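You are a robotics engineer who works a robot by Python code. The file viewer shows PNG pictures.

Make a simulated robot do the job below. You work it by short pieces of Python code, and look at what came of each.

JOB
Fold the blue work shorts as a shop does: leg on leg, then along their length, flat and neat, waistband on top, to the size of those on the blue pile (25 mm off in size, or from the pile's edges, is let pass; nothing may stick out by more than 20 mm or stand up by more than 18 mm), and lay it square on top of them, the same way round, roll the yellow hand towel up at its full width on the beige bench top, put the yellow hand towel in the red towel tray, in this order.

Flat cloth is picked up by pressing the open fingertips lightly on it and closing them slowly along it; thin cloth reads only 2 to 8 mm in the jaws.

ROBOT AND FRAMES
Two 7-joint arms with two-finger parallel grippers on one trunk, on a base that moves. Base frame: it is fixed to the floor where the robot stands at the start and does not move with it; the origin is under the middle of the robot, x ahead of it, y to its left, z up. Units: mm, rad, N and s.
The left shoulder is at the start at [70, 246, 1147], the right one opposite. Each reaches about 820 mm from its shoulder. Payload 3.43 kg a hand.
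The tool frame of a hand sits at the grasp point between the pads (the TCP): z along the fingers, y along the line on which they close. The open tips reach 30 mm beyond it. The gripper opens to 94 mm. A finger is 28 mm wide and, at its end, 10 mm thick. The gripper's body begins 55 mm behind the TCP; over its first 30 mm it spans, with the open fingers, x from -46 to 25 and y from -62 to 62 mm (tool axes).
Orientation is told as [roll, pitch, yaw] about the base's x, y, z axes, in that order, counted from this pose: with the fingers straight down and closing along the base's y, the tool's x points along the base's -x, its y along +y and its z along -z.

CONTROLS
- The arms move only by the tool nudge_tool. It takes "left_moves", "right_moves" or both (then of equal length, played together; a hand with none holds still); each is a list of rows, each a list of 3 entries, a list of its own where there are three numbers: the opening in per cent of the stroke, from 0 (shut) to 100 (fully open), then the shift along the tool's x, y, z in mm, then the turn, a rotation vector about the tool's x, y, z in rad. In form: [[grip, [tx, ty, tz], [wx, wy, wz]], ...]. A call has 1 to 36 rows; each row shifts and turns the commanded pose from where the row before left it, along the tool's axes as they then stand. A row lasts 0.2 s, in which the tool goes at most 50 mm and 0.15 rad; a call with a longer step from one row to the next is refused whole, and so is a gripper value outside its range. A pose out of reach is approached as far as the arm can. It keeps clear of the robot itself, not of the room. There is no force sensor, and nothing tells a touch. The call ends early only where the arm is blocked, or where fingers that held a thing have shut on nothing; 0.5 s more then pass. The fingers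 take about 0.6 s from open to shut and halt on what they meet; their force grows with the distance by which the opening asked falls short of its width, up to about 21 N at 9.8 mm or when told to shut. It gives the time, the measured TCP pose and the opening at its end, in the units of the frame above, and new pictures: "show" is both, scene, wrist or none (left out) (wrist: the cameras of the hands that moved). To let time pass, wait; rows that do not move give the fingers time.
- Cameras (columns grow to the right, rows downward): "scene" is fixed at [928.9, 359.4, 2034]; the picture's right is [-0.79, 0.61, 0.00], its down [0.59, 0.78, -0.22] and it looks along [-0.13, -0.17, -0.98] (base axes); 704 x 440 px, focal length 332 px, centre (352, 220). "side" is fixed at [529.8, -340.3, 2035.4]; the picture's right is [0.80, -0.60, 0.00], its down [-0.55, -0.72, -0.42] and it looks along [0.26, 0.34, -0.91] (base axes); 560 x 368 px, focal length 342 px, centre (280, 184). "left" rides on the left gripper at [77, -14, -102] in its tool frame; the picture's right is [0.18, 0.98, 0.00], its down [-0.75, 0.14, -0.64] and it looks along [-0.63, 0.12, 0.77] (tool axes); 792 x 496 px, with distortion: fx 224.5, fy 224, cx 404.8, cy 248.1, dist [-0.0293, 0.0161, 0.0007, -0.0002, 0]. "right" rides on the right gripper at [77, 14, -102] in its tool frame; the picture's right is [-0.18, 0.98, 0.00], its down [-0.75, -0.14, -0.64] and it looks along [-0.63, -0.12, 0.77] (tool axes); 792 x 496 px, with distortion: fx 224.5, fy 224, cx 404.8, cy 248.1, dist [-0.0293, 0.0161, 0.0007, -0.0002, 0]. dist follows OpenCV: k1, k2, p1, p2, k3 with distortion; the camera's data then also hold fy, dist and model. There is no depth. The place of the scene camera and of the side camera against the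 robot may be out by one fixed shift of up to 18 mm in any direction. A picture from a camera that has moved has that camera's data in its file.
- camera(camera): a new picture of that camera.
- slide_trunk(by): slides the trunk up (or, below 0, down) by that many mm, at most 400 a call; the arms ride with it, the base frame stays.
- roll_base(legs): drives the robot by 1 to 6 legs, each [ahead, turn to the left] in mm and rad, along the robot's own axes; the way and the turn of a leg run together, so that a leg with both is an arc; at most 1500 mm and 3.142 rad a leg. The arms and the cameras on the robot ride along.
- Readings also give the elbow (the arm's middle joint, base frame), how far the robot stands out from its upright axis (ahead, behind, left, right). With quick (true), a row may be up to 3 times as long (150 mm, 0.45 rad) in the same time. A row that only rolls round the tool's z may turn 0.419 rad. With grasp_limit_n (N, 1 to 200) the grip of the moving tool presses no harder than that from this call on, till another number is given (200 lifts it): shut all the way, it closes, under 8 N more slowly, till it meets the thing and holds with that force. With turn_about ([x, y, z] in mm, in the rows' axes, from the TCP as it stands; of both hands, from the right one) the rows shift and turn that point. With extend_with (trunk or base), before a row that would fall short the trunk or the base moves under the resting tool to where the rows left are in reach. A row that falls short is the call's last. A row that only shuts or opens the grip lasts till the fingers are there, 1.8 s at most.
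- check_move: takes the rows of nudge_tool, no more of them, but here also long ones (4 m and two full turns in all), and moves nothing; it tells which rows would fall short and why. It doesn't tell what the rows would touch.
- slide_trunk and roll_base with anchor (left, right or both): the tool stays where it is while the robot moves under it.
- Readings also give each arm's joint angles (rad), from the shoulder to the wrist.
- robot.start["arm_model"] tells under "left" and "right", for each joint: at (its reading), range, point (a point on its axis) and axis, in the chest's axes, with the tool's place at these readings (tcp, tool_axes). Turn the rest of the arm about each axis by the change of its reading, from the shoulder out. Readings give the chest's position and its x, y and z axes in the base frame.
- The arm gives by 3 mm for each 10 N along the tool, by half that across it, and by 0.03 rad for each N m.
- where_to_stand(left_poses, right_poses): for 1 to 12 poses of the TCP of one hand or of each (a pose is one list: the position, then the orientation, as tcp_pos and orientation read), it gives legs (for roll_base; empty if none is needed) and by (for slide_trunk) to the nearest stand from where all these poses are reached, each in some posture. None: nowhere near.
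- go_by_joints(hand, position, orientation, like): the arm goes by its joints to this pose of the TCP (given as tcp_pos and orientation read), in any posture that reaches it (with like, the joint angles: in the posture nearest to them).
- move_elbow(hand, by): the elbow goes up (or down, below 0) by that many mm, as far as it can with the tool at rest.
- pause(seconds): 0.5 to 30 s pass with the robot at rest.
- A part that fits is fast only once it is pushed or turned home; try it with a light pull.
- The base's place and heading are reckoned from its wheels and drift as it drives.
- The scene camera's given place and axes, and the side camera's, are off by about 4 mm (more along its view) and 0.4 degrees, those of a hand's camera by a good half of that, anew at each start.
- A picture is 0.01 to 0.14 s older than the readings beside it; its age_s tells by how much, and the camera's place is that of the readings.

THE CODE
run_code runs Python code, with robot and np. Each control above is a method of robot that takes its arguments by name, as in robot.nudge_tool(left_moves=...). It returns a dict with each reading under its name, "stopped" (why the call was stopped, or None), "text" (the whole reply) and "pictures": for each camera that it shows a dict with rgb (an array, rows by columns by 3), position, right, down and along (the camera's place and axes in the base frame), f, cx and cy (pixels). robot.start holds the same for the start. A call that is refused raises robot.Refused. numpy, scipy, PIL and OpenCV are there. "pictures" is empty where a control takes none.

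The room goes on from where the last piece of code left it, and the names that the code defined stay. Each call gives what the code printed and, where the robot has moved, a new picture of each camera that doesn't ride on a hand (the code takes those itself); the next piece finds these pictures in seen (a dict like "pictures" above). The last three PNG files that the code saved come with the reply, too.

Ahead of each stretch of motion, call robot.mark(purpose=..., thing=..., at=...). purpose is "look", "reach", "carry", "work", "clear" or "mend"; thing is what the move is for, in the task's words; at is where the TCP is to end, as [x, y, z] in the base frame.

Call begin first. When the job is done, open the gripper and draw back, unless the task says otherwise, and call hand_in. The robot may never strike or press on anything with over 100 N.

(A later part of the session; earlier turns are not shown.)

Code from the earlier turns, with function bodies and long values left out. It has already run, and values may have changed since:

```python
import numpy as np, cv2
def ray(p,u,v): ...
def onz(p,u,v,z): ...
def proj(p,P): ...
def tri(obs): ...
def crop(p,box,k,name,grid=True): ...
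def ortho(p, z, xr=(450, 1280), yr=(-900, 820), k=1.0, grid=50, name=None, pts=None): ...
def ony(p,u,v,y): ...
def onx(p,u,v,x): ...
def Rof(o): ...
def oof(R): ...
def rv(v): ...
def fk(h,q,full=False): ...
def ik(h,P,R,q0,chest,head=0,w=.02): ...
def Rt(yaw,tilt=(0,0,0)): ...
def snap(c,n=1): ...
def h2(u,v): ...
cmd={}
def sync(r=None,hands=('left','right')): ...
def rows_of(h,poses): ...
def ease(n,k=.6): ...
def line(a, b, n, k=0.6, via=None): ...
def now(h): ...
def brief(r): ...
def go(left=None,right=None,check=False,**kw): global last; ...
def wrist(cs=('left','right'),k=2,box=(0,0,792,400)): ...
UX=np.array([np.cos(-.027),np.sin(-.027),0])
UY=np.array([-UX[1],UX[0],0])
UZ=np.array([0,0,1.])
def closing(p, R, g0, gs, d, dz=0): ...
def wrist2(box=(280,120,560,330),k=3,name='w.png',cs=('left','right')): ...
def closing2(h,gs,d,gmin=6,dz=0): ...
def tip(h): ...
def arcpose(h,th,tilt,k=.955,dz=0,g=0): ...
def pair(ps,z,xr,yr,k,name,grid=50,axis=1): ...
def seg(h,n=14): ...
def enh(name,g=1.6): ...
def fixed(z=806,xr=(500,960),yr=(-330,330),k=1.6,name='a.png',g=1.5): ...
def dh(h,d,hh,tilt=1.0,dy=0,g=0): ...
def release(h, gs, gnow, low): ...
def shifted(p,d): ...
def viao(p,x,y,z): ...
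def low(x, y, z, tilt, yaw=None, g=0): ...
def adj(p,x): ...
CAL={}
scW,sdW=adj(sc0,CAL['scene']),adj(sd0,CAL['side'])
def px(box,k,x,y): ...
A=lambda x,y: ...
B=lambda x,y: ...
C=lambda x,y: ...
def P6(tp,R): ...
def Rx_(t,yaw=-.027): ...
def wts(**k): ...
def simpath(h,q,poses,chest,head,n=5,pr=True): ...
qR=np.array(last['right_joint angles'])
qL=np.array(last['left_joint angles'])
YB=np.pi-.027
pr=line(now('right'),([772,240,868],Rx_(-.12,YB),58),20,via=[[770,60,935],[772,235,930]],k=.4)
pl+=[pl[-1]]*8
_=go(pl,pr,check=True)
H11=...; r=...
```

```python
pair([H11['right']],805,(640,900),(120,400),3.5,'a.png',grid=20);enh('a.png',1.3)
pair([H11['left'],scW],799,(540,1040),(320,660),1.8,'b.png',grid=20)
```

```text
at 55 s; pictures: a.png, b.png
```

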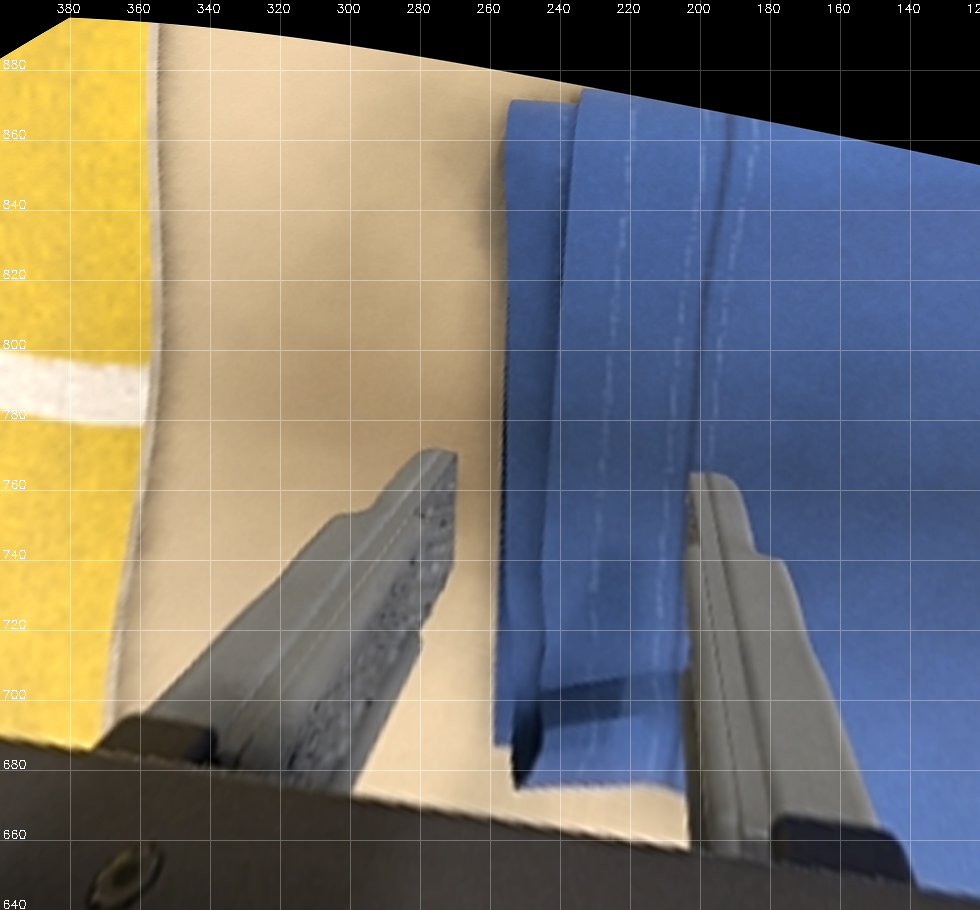

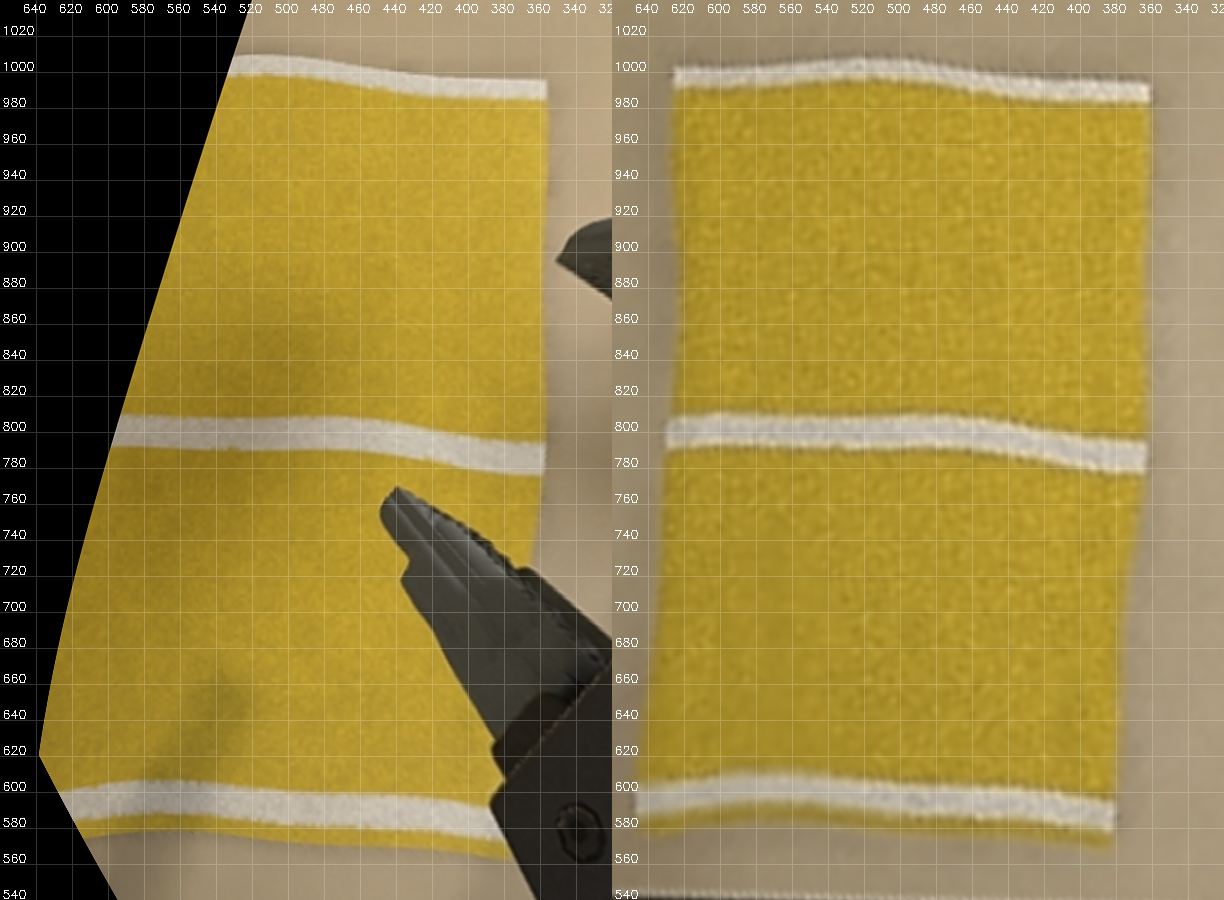

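```python
def pinch(I,w,tau,out,yaw,g=None):
    # I: pad tip of the inner finger; out: level unit vector toward the outer finger; tau dips the outer finger
    ax=np.cross(UZ,out);R=rv(tau*ax)@Rof([0,0,yaw]);c=rv(tau*ax)@out
    t=np.array(I,float)+c*w/2
    return (t-30*R[:,2],R,w/.94 if g is None else g)
IA=np.array([772,206,802.3])
b=pinch(IA,54,.12,UY,YB);print(b[0],oof(b[1]))
pr=line(now('right'),b,4,k=1)
robot.mark(purpose="reach",thing="blue work shorts",at=[float(x) for x in b[0]])
r=go(None,pr)
robot.mark(purpose="work",thing="blue work shorts",at=[772,218,834])
pr=[pinch(IA,w,t,UY,YB) for w,t in((49,.13),(44,.14),(39,.155),(34,.17),(29,.19))]
r=go(None,pr)
H12=wrist2(box=(290,60,510,290),k=4,cs=('right',));enh('w.png',1.4)
```

```text
[772.82 236.39 828.85] [0.12 0.   3.11]
t 56.4 stopped None base [370.0, 15.6, 0.249]
  left [797.6, 453.9, 976.8] [0.22, 0.124, -2.089] w 65.5 q [2.379, 0.625, 0.168, 1.852, -0.892, -0.555, -1.672] meas-cmd [-2.4 -1.1  1.8]
  right [771.0, 235.7, 834.0] [0.113, 0.002, 3.117] w 53.5 q [0.859, -0.216, 1.841, 0.965, 0.11, 1.95, 0.759] meas-cmd [-1.82 -0.69  5.15]
t 57.9 stopped None base [370.1, 15.6, 0.249]
  left [797.5, 455.8, 976.1] [0.222, 0.122, -2.089] w 65.5 q [2.381, 0.625, 0.168, 1.852, -0.892, -0.557, -1.672] meas-cmd [-2.5  0.8  1.1]
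  right [770.2, 229.6, 834.0] [0.178, 0.002, 3.119] w 30.5 q [0.869, -0.234, 1.831, 0.934, 0.077, 2.018, 0.719] meas-cmd [-2.34  3.7   4.98]
at 58 s; pictures: scene, side, w.png
```

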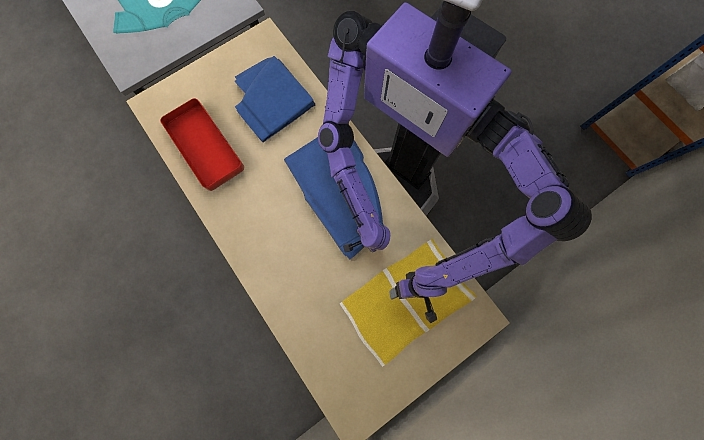

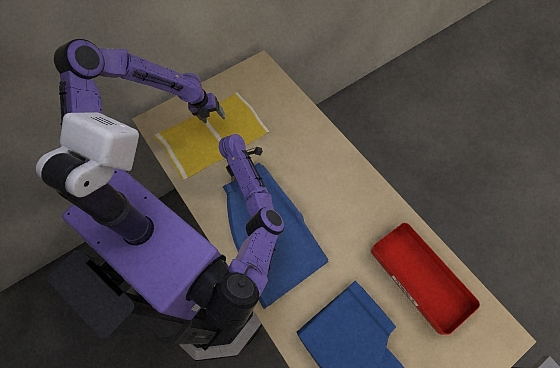

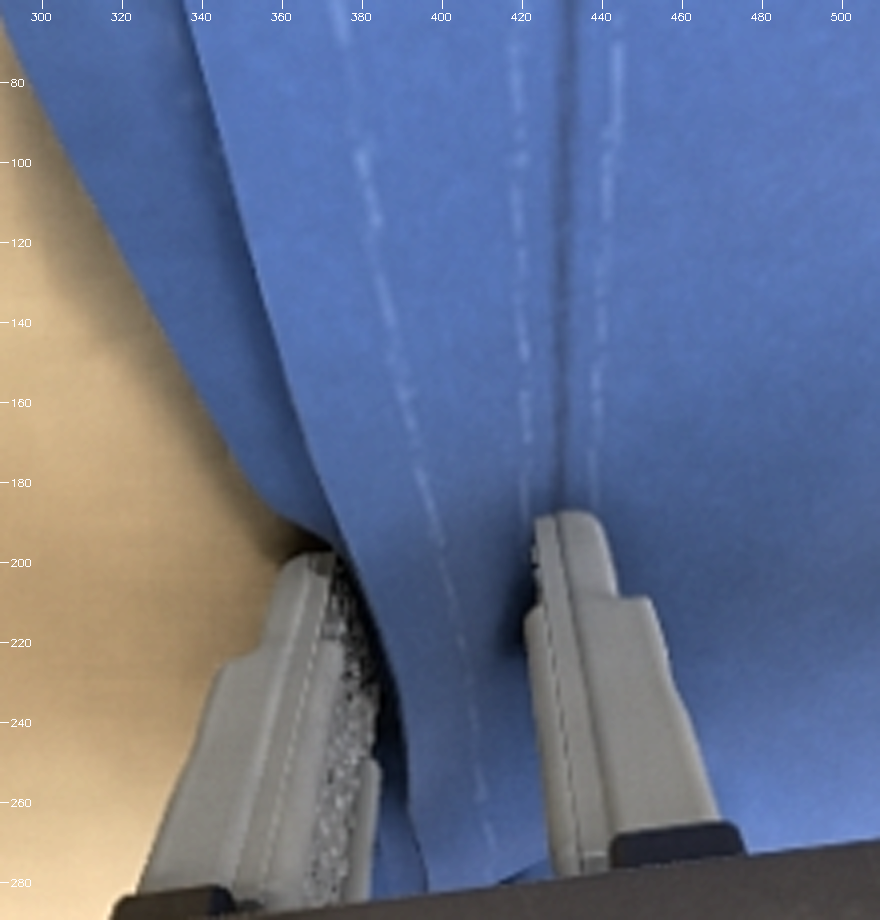

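```python
IA=np.array([772,210,802.6])
pr=[pinch(IA,w,t,UY,YB) for w,t in((25,.145),(20,.16),(15,.18))]+[pinch(IA,12,.19,UY,YB,g=g) for g in(10,4,0)]
r=go(None,pr)
H12=wrist2(box=(290,60,510,290),k=4,cs=('right',));enh('w.png',1.4)
```

```text
t 59.5 stopped None base [370.1, 15.6, 0.249]
  left [797.5, 454.3, 976.5] [0.22, 0.124, -2.089] w 65.5 q [2.379, 0.625, 0.168, 1.852, -0.892, -0.555, -1.672] meas-cmd [-2.5 -0.7  1.5]
  right [769.9, 222.7, 835.5] [0.187, 0.005, 3.121] w 10.1 q [0.873, -0.213, 1.813, 0.969, 0.077, 2.039, 0.721] meas-cmd [-2.41  1.15  4.57]
at 60 s; pictures: scene, side, w.png
```

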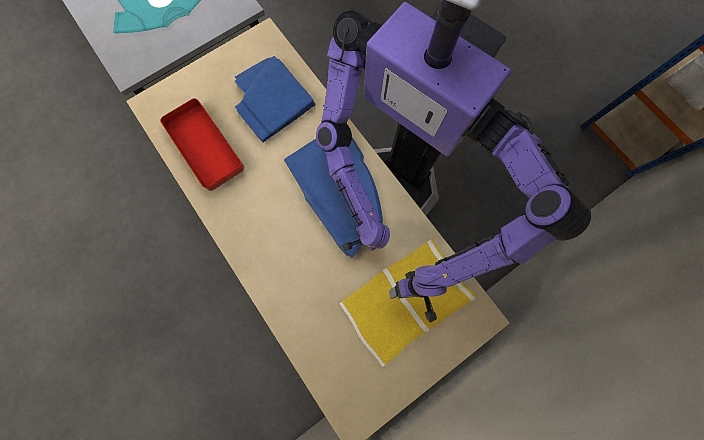

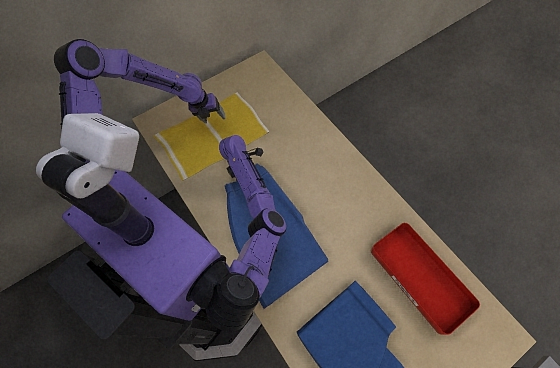

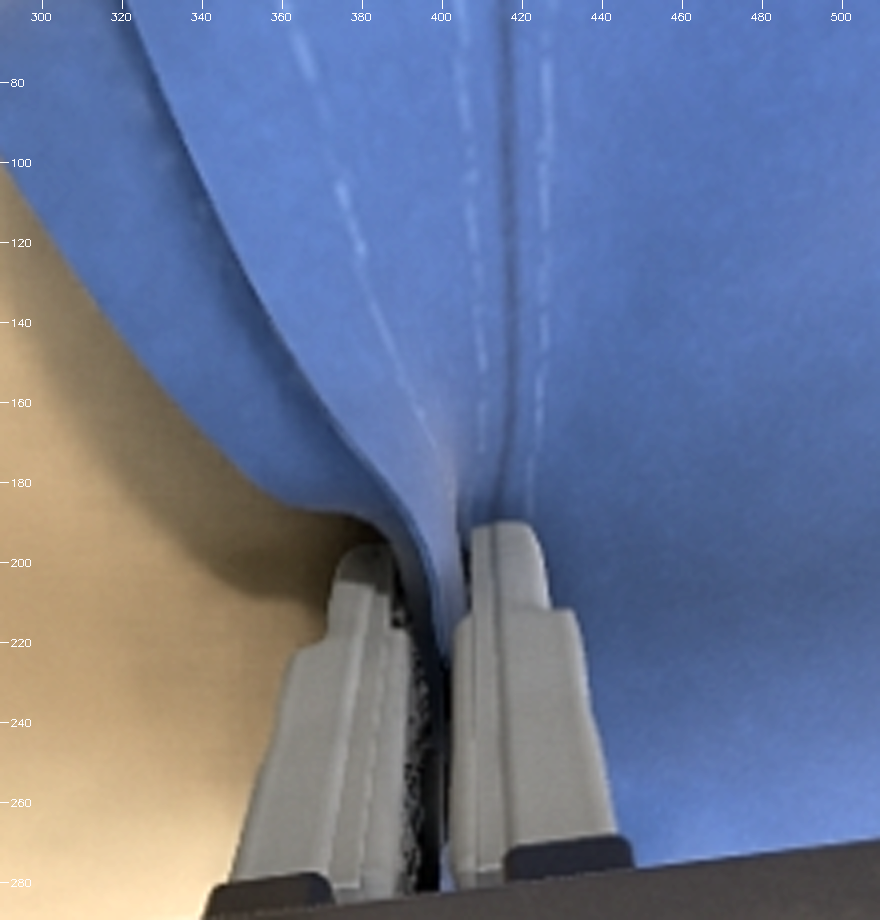

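```python
LA=223.;MA=np.array([772,210,805.])-LA*UY
def fa(d,h_,tilt,g=0,dx=0):
    R=Rx_(tilt,YB);t=MA-d*UY+h_*UZ+dx*UX
    return (t-30*R[:,2],R,g)
pr=[fa(d,h_,t) for d,h_,t in((-226,8,-.19),(-220,22,-.19),(-206,42,-.18),(-184,66,-.15),(-158,90,-.10),(-134,112,-.04),(-120,124,0))]
robot.mark(purpose="work",thing="blue work shorts",at=[float(x) for x in pr[-1][0]])
r=go(None,pr)
H13=wrist(box=(0,0,792,330));F={c:snap(c,4) for c in('scene','side')};crop(F['scene'],(270,150,420,290),7,'a.png');enh('a.png',1.4)
```

```text
t 61.5 stopped None base [370.0, 15.6, 0.249]
  left [798.3, 454.8, 976.0] [0.22, 0.122, -2.089] w 65.5 q [2.381, 0.625, 0.168, 1.852, -0.892, -0.557, -1.672] meas-cmd [-1.7 -0.2  1. ]
  right [767.4, 106.2, 959.9] [0.0, 0.004, 3.117] w 8.4 q [0.908, 0.367, 1.943, 1.871, 0.157, 2.295, 0.75] meas-cmd [-1.82 -0.84  0.9 ]
at 62 s; pictures: scene, side, left.png, right.png, a.png
```

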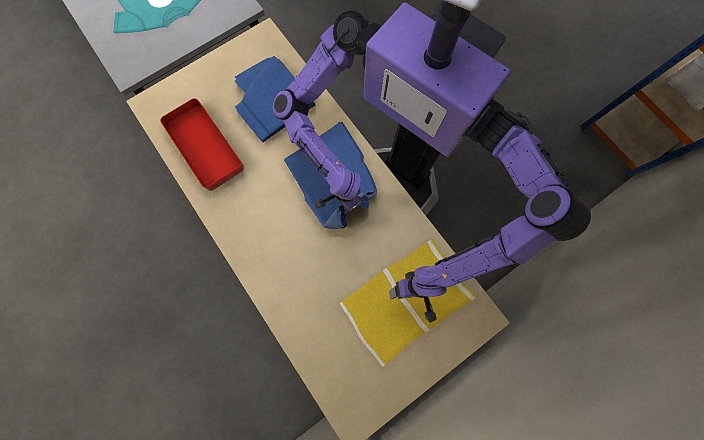

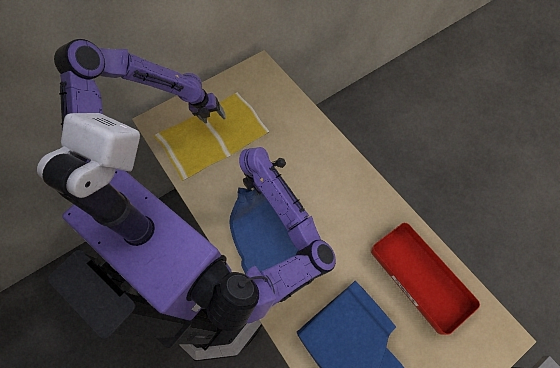

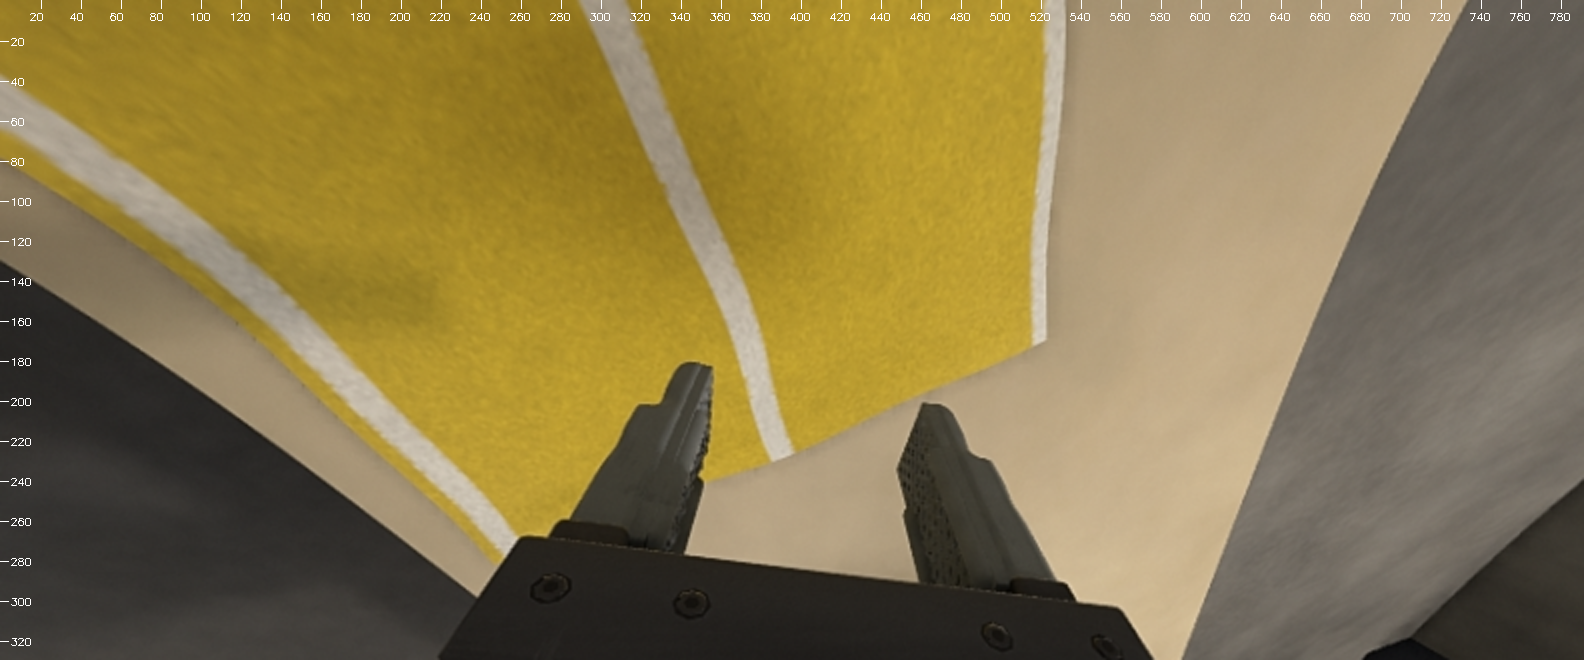

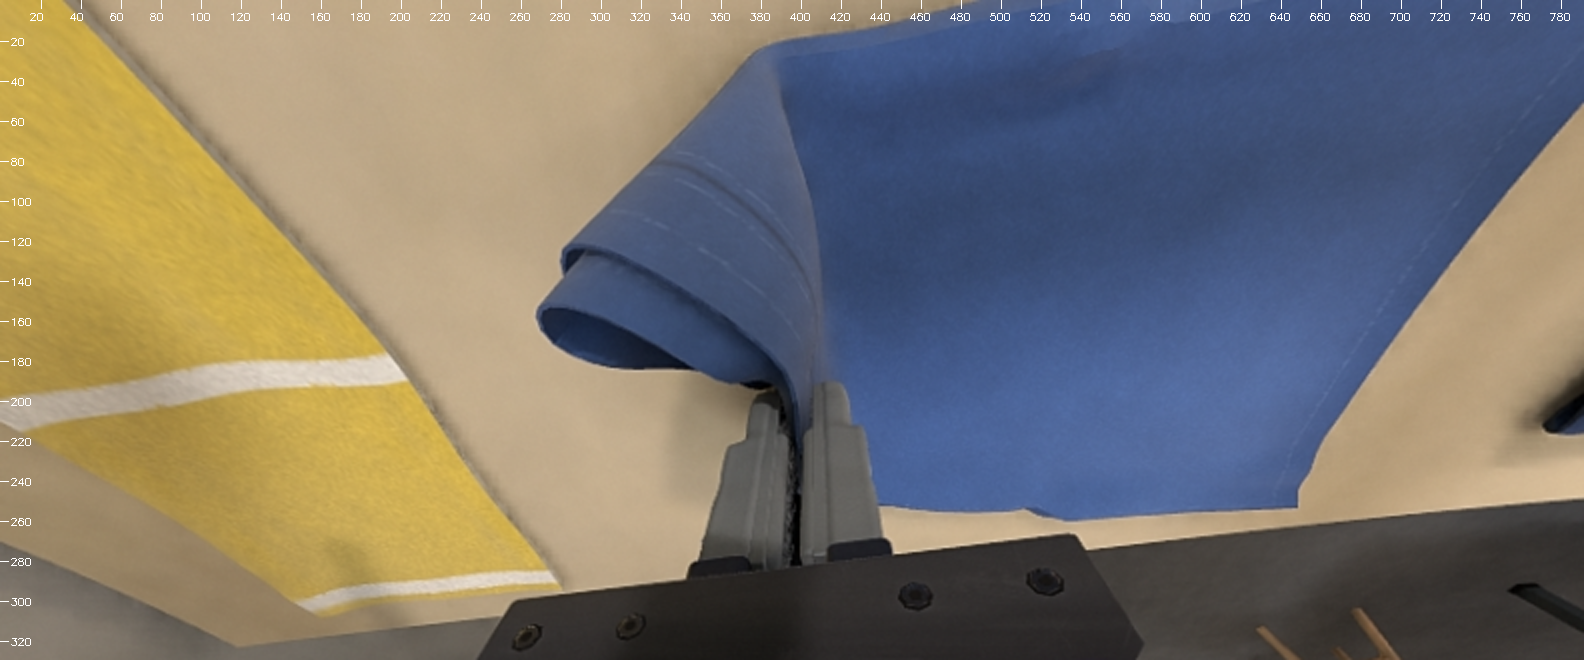

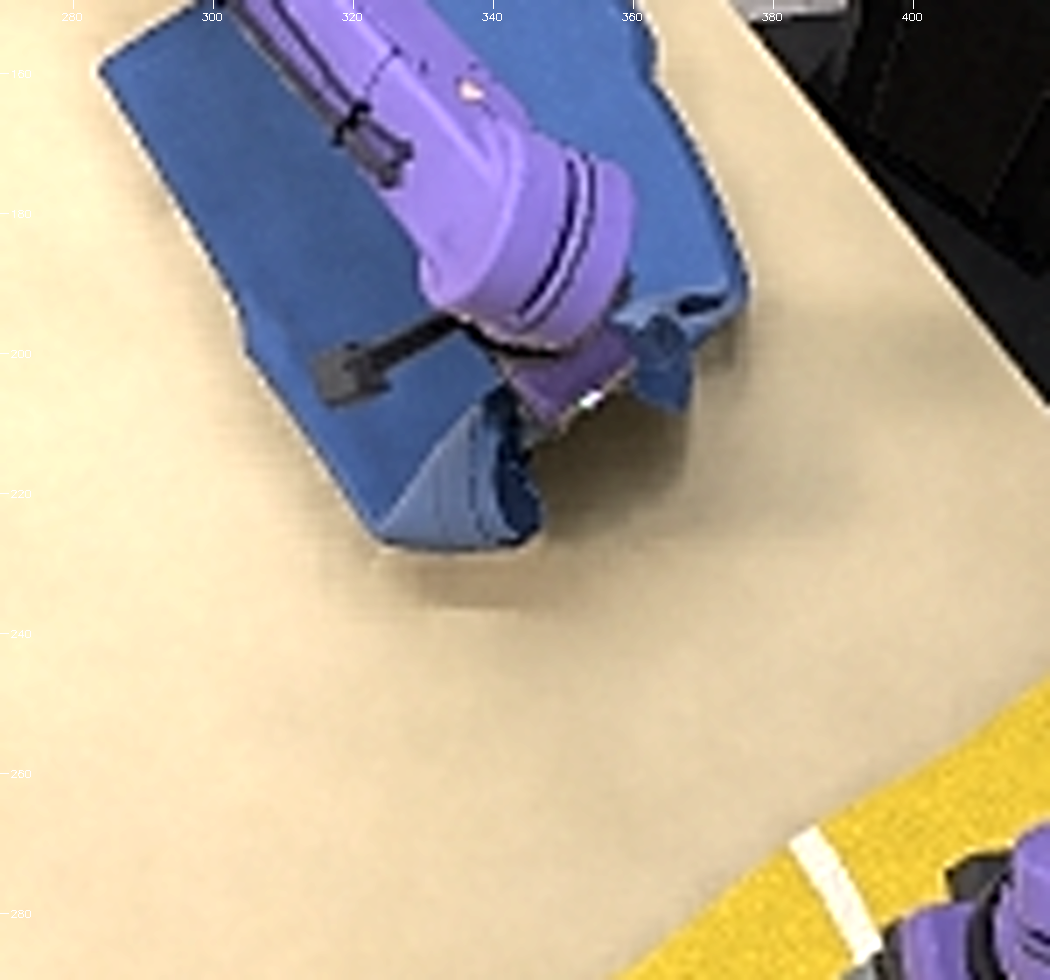

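```python
W=[(-104,139,.07),(-78,164,.17),(-48,190,.28),(-18,208,.40),(10,212,.52),(38,196,.64),(66,173,.76),(96,148,.87),(124,123,.95),(146,103,1.0),(158,91,1.0)]
pr=[fa(*w) for w in W]
_=go(None,pr,check=True)
if 'every row' in _['text']:
    robot.mark(purpose="work",thing="blue work shorts",at=[float(x) for x in pr[-1][0]])
    r=go(None,pr)
    H14=wrist(cs=('right',),box=(0,0,792,330));F=fixed(z=812,yr=(-380,120),k=1.8,g=1.4)
```

```text
right_moves 11 max step 42.3 0.12
every row is in reach
t 64.3 stopped None base [370.0, 15.6, 0.249]
  left [798.2, 454.5, 976.1] [0.22, 0.122, -2.089] w 65.5 q [2.382, 0.627, 0.169, 1.852, -0.89, -0.559, -1.672] meas-cmd [-1.8 -0.5  1.1]
  right [759.5, -197.4, 912.1] [-1.002, 0.005, 3.11] w 7.4 q [0.644, 1.726, 1.651, 2.049, 2.662, 0.77, -0.796] meas-cmd [-1.53 -1.3  -0.11]
at 64 s; pictures: scene, side, right.png, a.png
```

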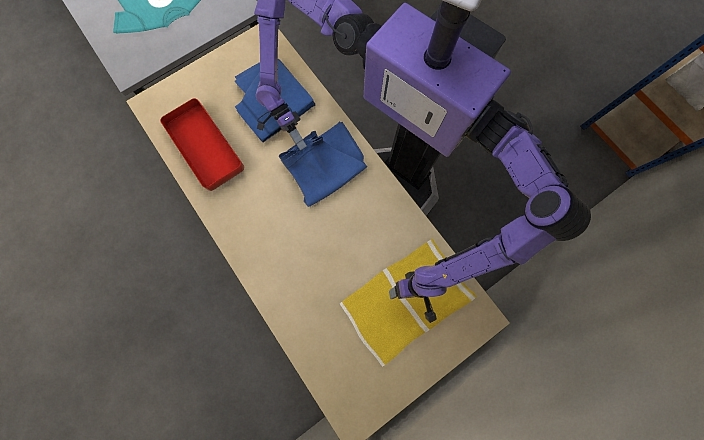

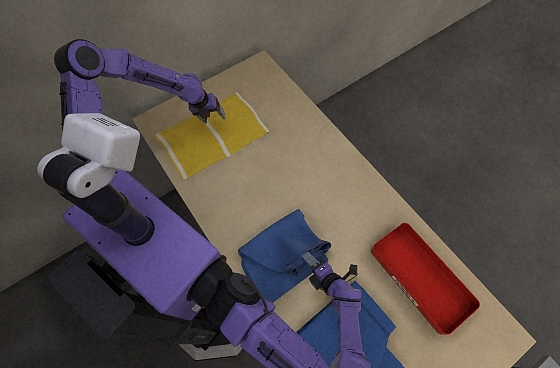

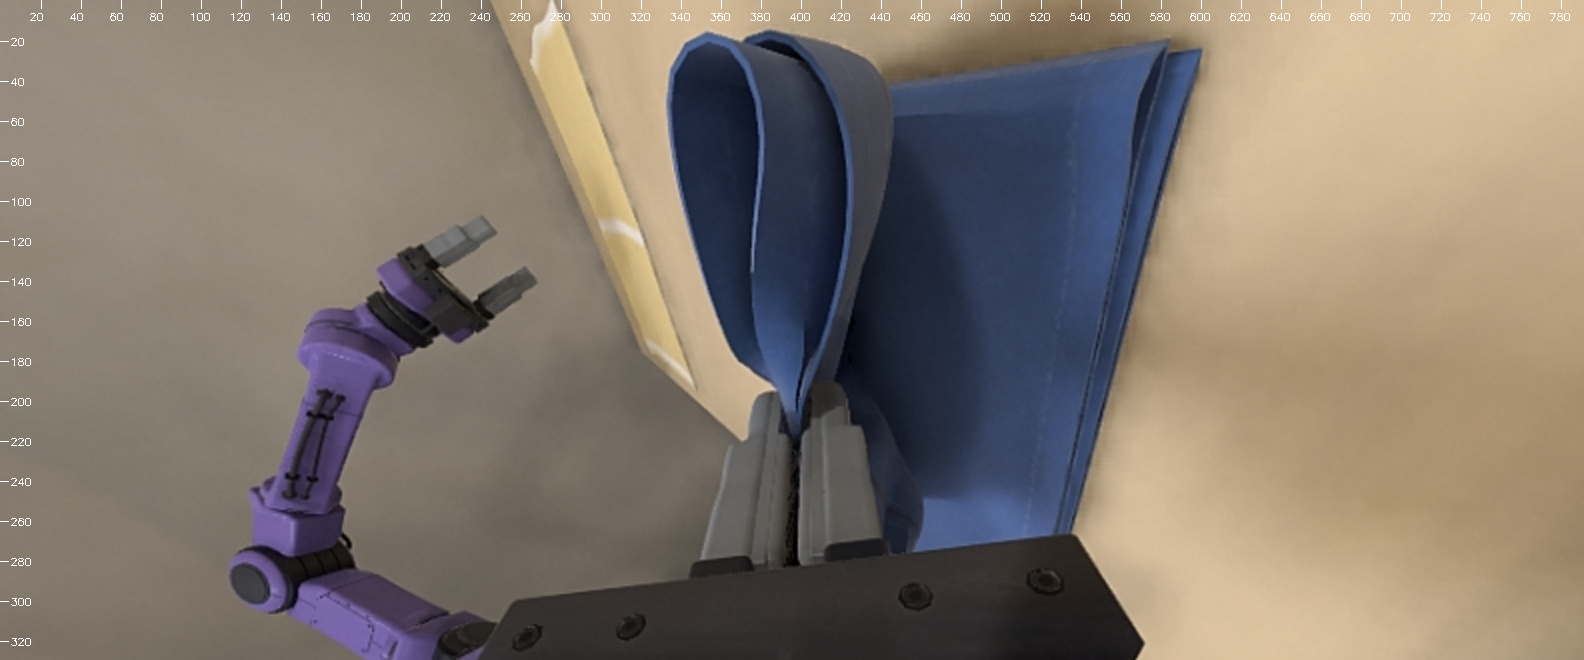

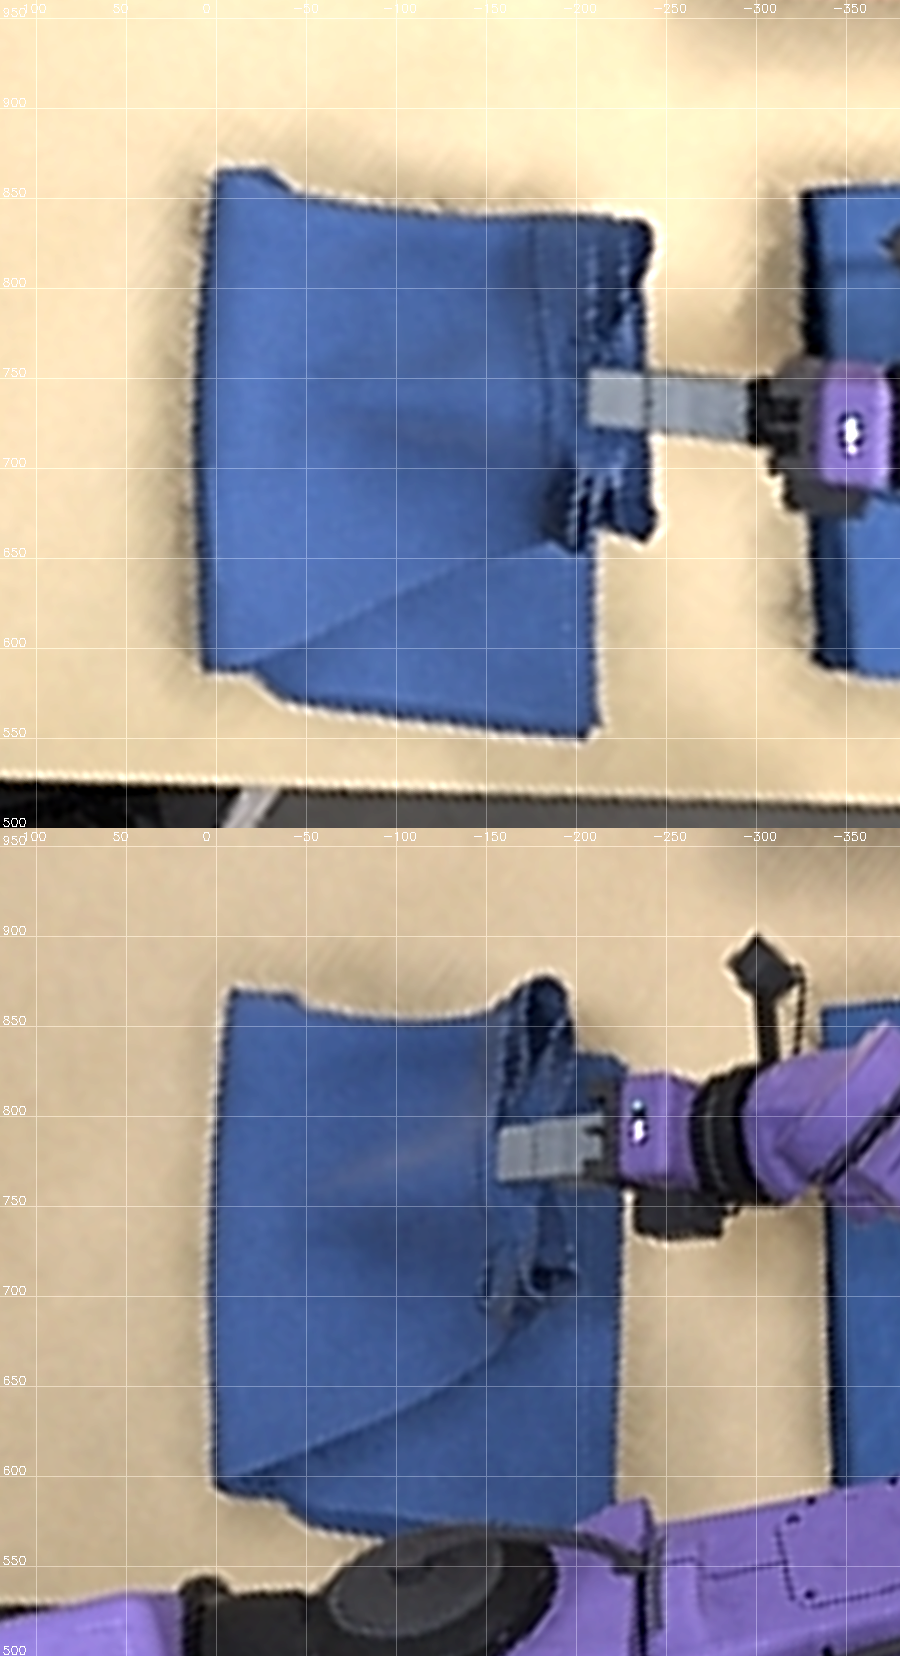

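```python
W=[(172,80,.97),(192,62,.92),(208,44,.87),(218,29,.83),(223,19,.8),(224,16,.8)]
pr=[fa(*w) for w in W]
_=go(None,pr,check=True)
if 'every row' in _['text']:
    robot.mark(purpose="work",thing="blue work shorts",at=[float(x) for x in pr[-1][0]])
    r=go(None,pr)
    H14=wrist(cs=('right',),box=(0,0,792,330))
def fixedW(z=812,xr=(500,960),yr=(-380,120),k=1.8,name='a.png',g=1.4,grid=20,axis=1):
    F={c:adj(snap(c,4),CAL[c]) for c in('scene','side')}
    pair([F['scene'],F['side']],z,xr,yr,k,name,grid=grid,axis=axis);enh(name,g);return F
F=fixedW()
```

```text
right_moves 6 max step 25.4 0.05
every row is in reach
t 66.4 stopped None base [370.0, 15.6, 0.249]
  left [798.2, 454.5, 976.1] [0.22, 0.122, -2.089] w 65.5 q [2.382, 0.627, 0.169, 1.852, -0.89, -0.559, -1.672] meas-cmd [-1.8 -0.5  1.1]
  right [758.0, -258.7, 842.0] [-0.799, 0.0, 3.115] w 7.2 q [0.621, 1.662, 1.581, 1.874, 2.51, 0.73, -0.752] meas-cmd [-1.35 -0.35  0.1 ]
at 66 s; pictures: scene, side, right.png, a.png
```

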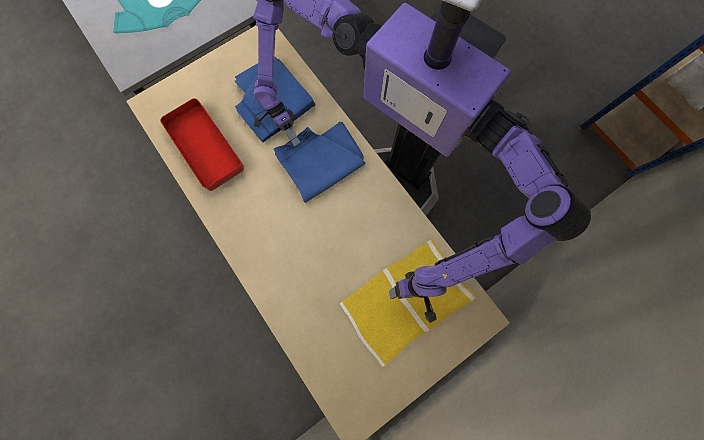

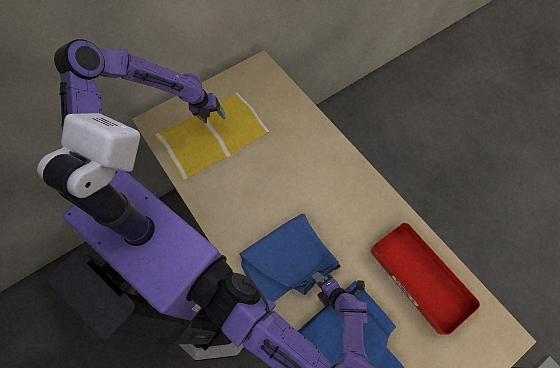

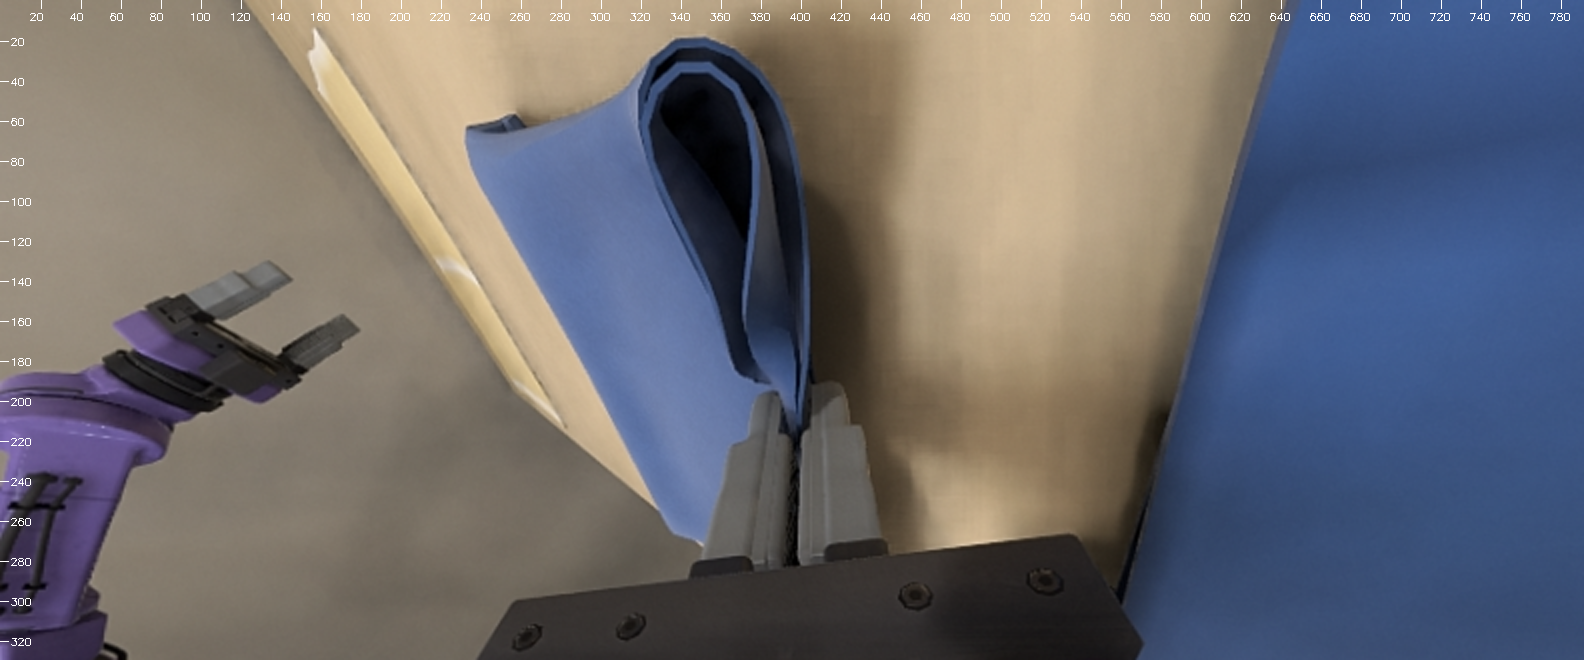

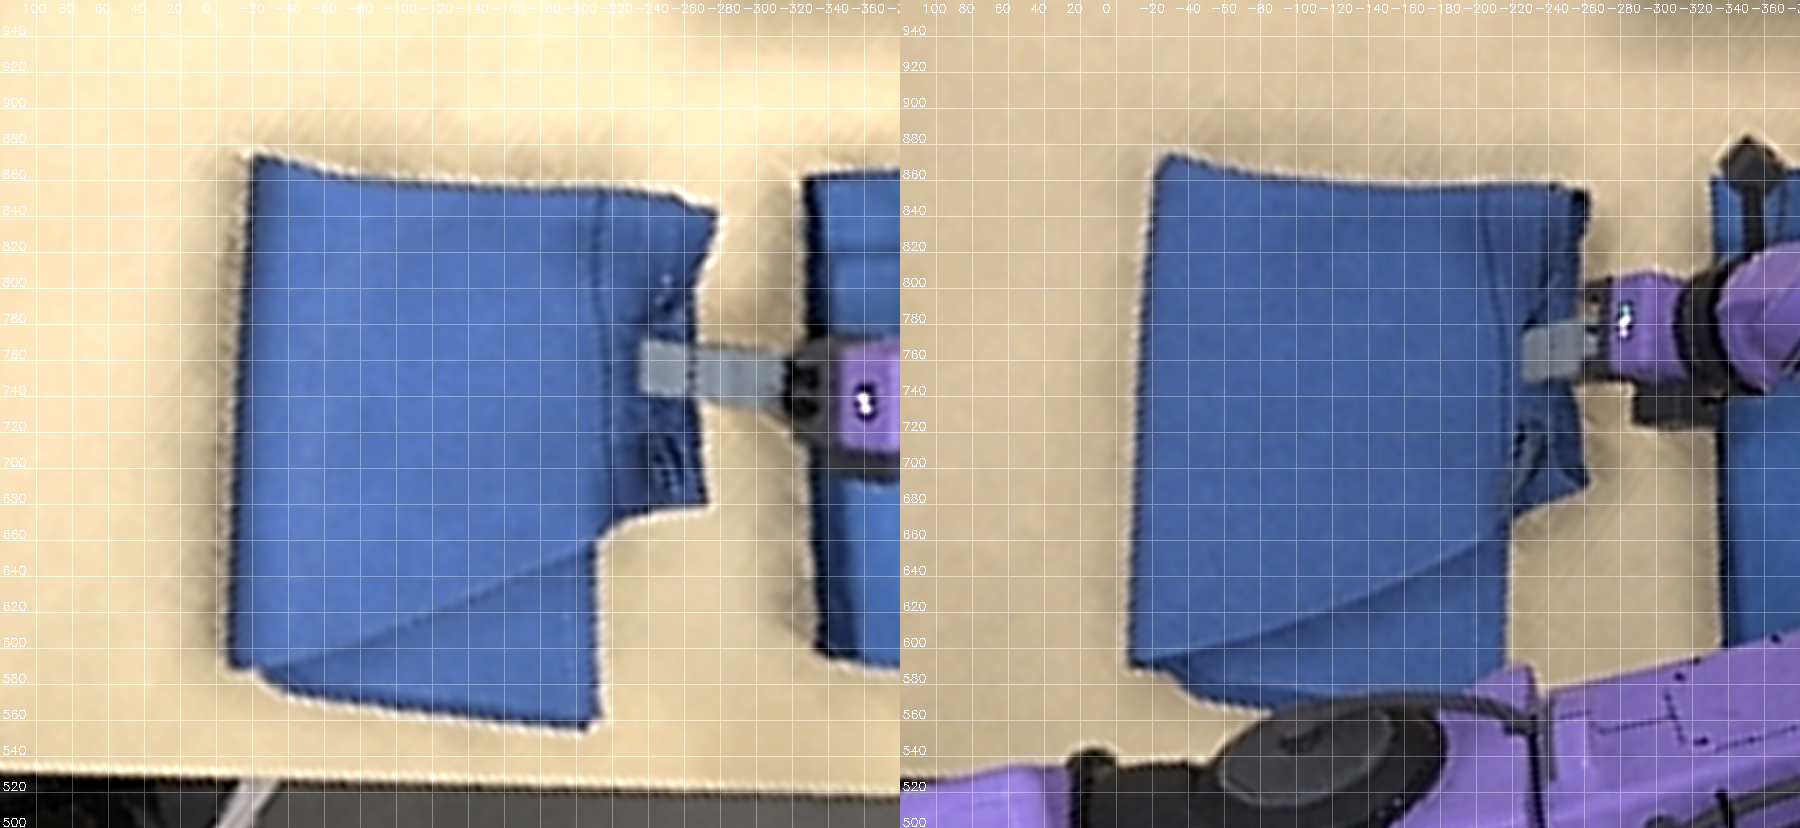

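```python
R=cmd['right'][1];lowv=R[:,1]*(-1 if R[2,1]>0 else 1)
ps=release('right',[18,30],7,lowv);p=ps[-1][0]
ps+=[(p-UY*a+UZ*b,R,30) for a,b in((8,0),(22,1),(38,4),(52,14),(60,34),(62,52))]
_=go(None,ps,check=True)
if 'every row' in _['text']:
    robot.mark(purpose="clear",thing="blue work shorts",at=[float(x) for x in ps[-1][0]])
    r=go(None,ps)
    H15=wrist(cs=('right',),box=(150,0,600,300),k=3.5);enh('right.png',1.3)
F=fixedW()
```

```text
right_moves 8 max step 21.5 0.0
every row is in reach
t 68.4 stopped None base [370.1, 15.6, 0.249]
  left [798.0, 454.6, 976.0] [0.22, 0.122, -2.089] w 65.5 q [2.381, 0.625, 0.169, 1.852, -0.892, -0.557, -1.672] meas-cmd [-2.  -0.4  1. ]
  right [755.7, -313.4, 902.2] [-0.799, 0.0, 3.115] w 28.3 q [0.595, 1.866, 1.663, 1.906, 2.51, 0.939, -0.85] meas-cmd [-2.18 -0.46  0.69]
at 68 s; pictures: scene, side, right.png, a.png
```

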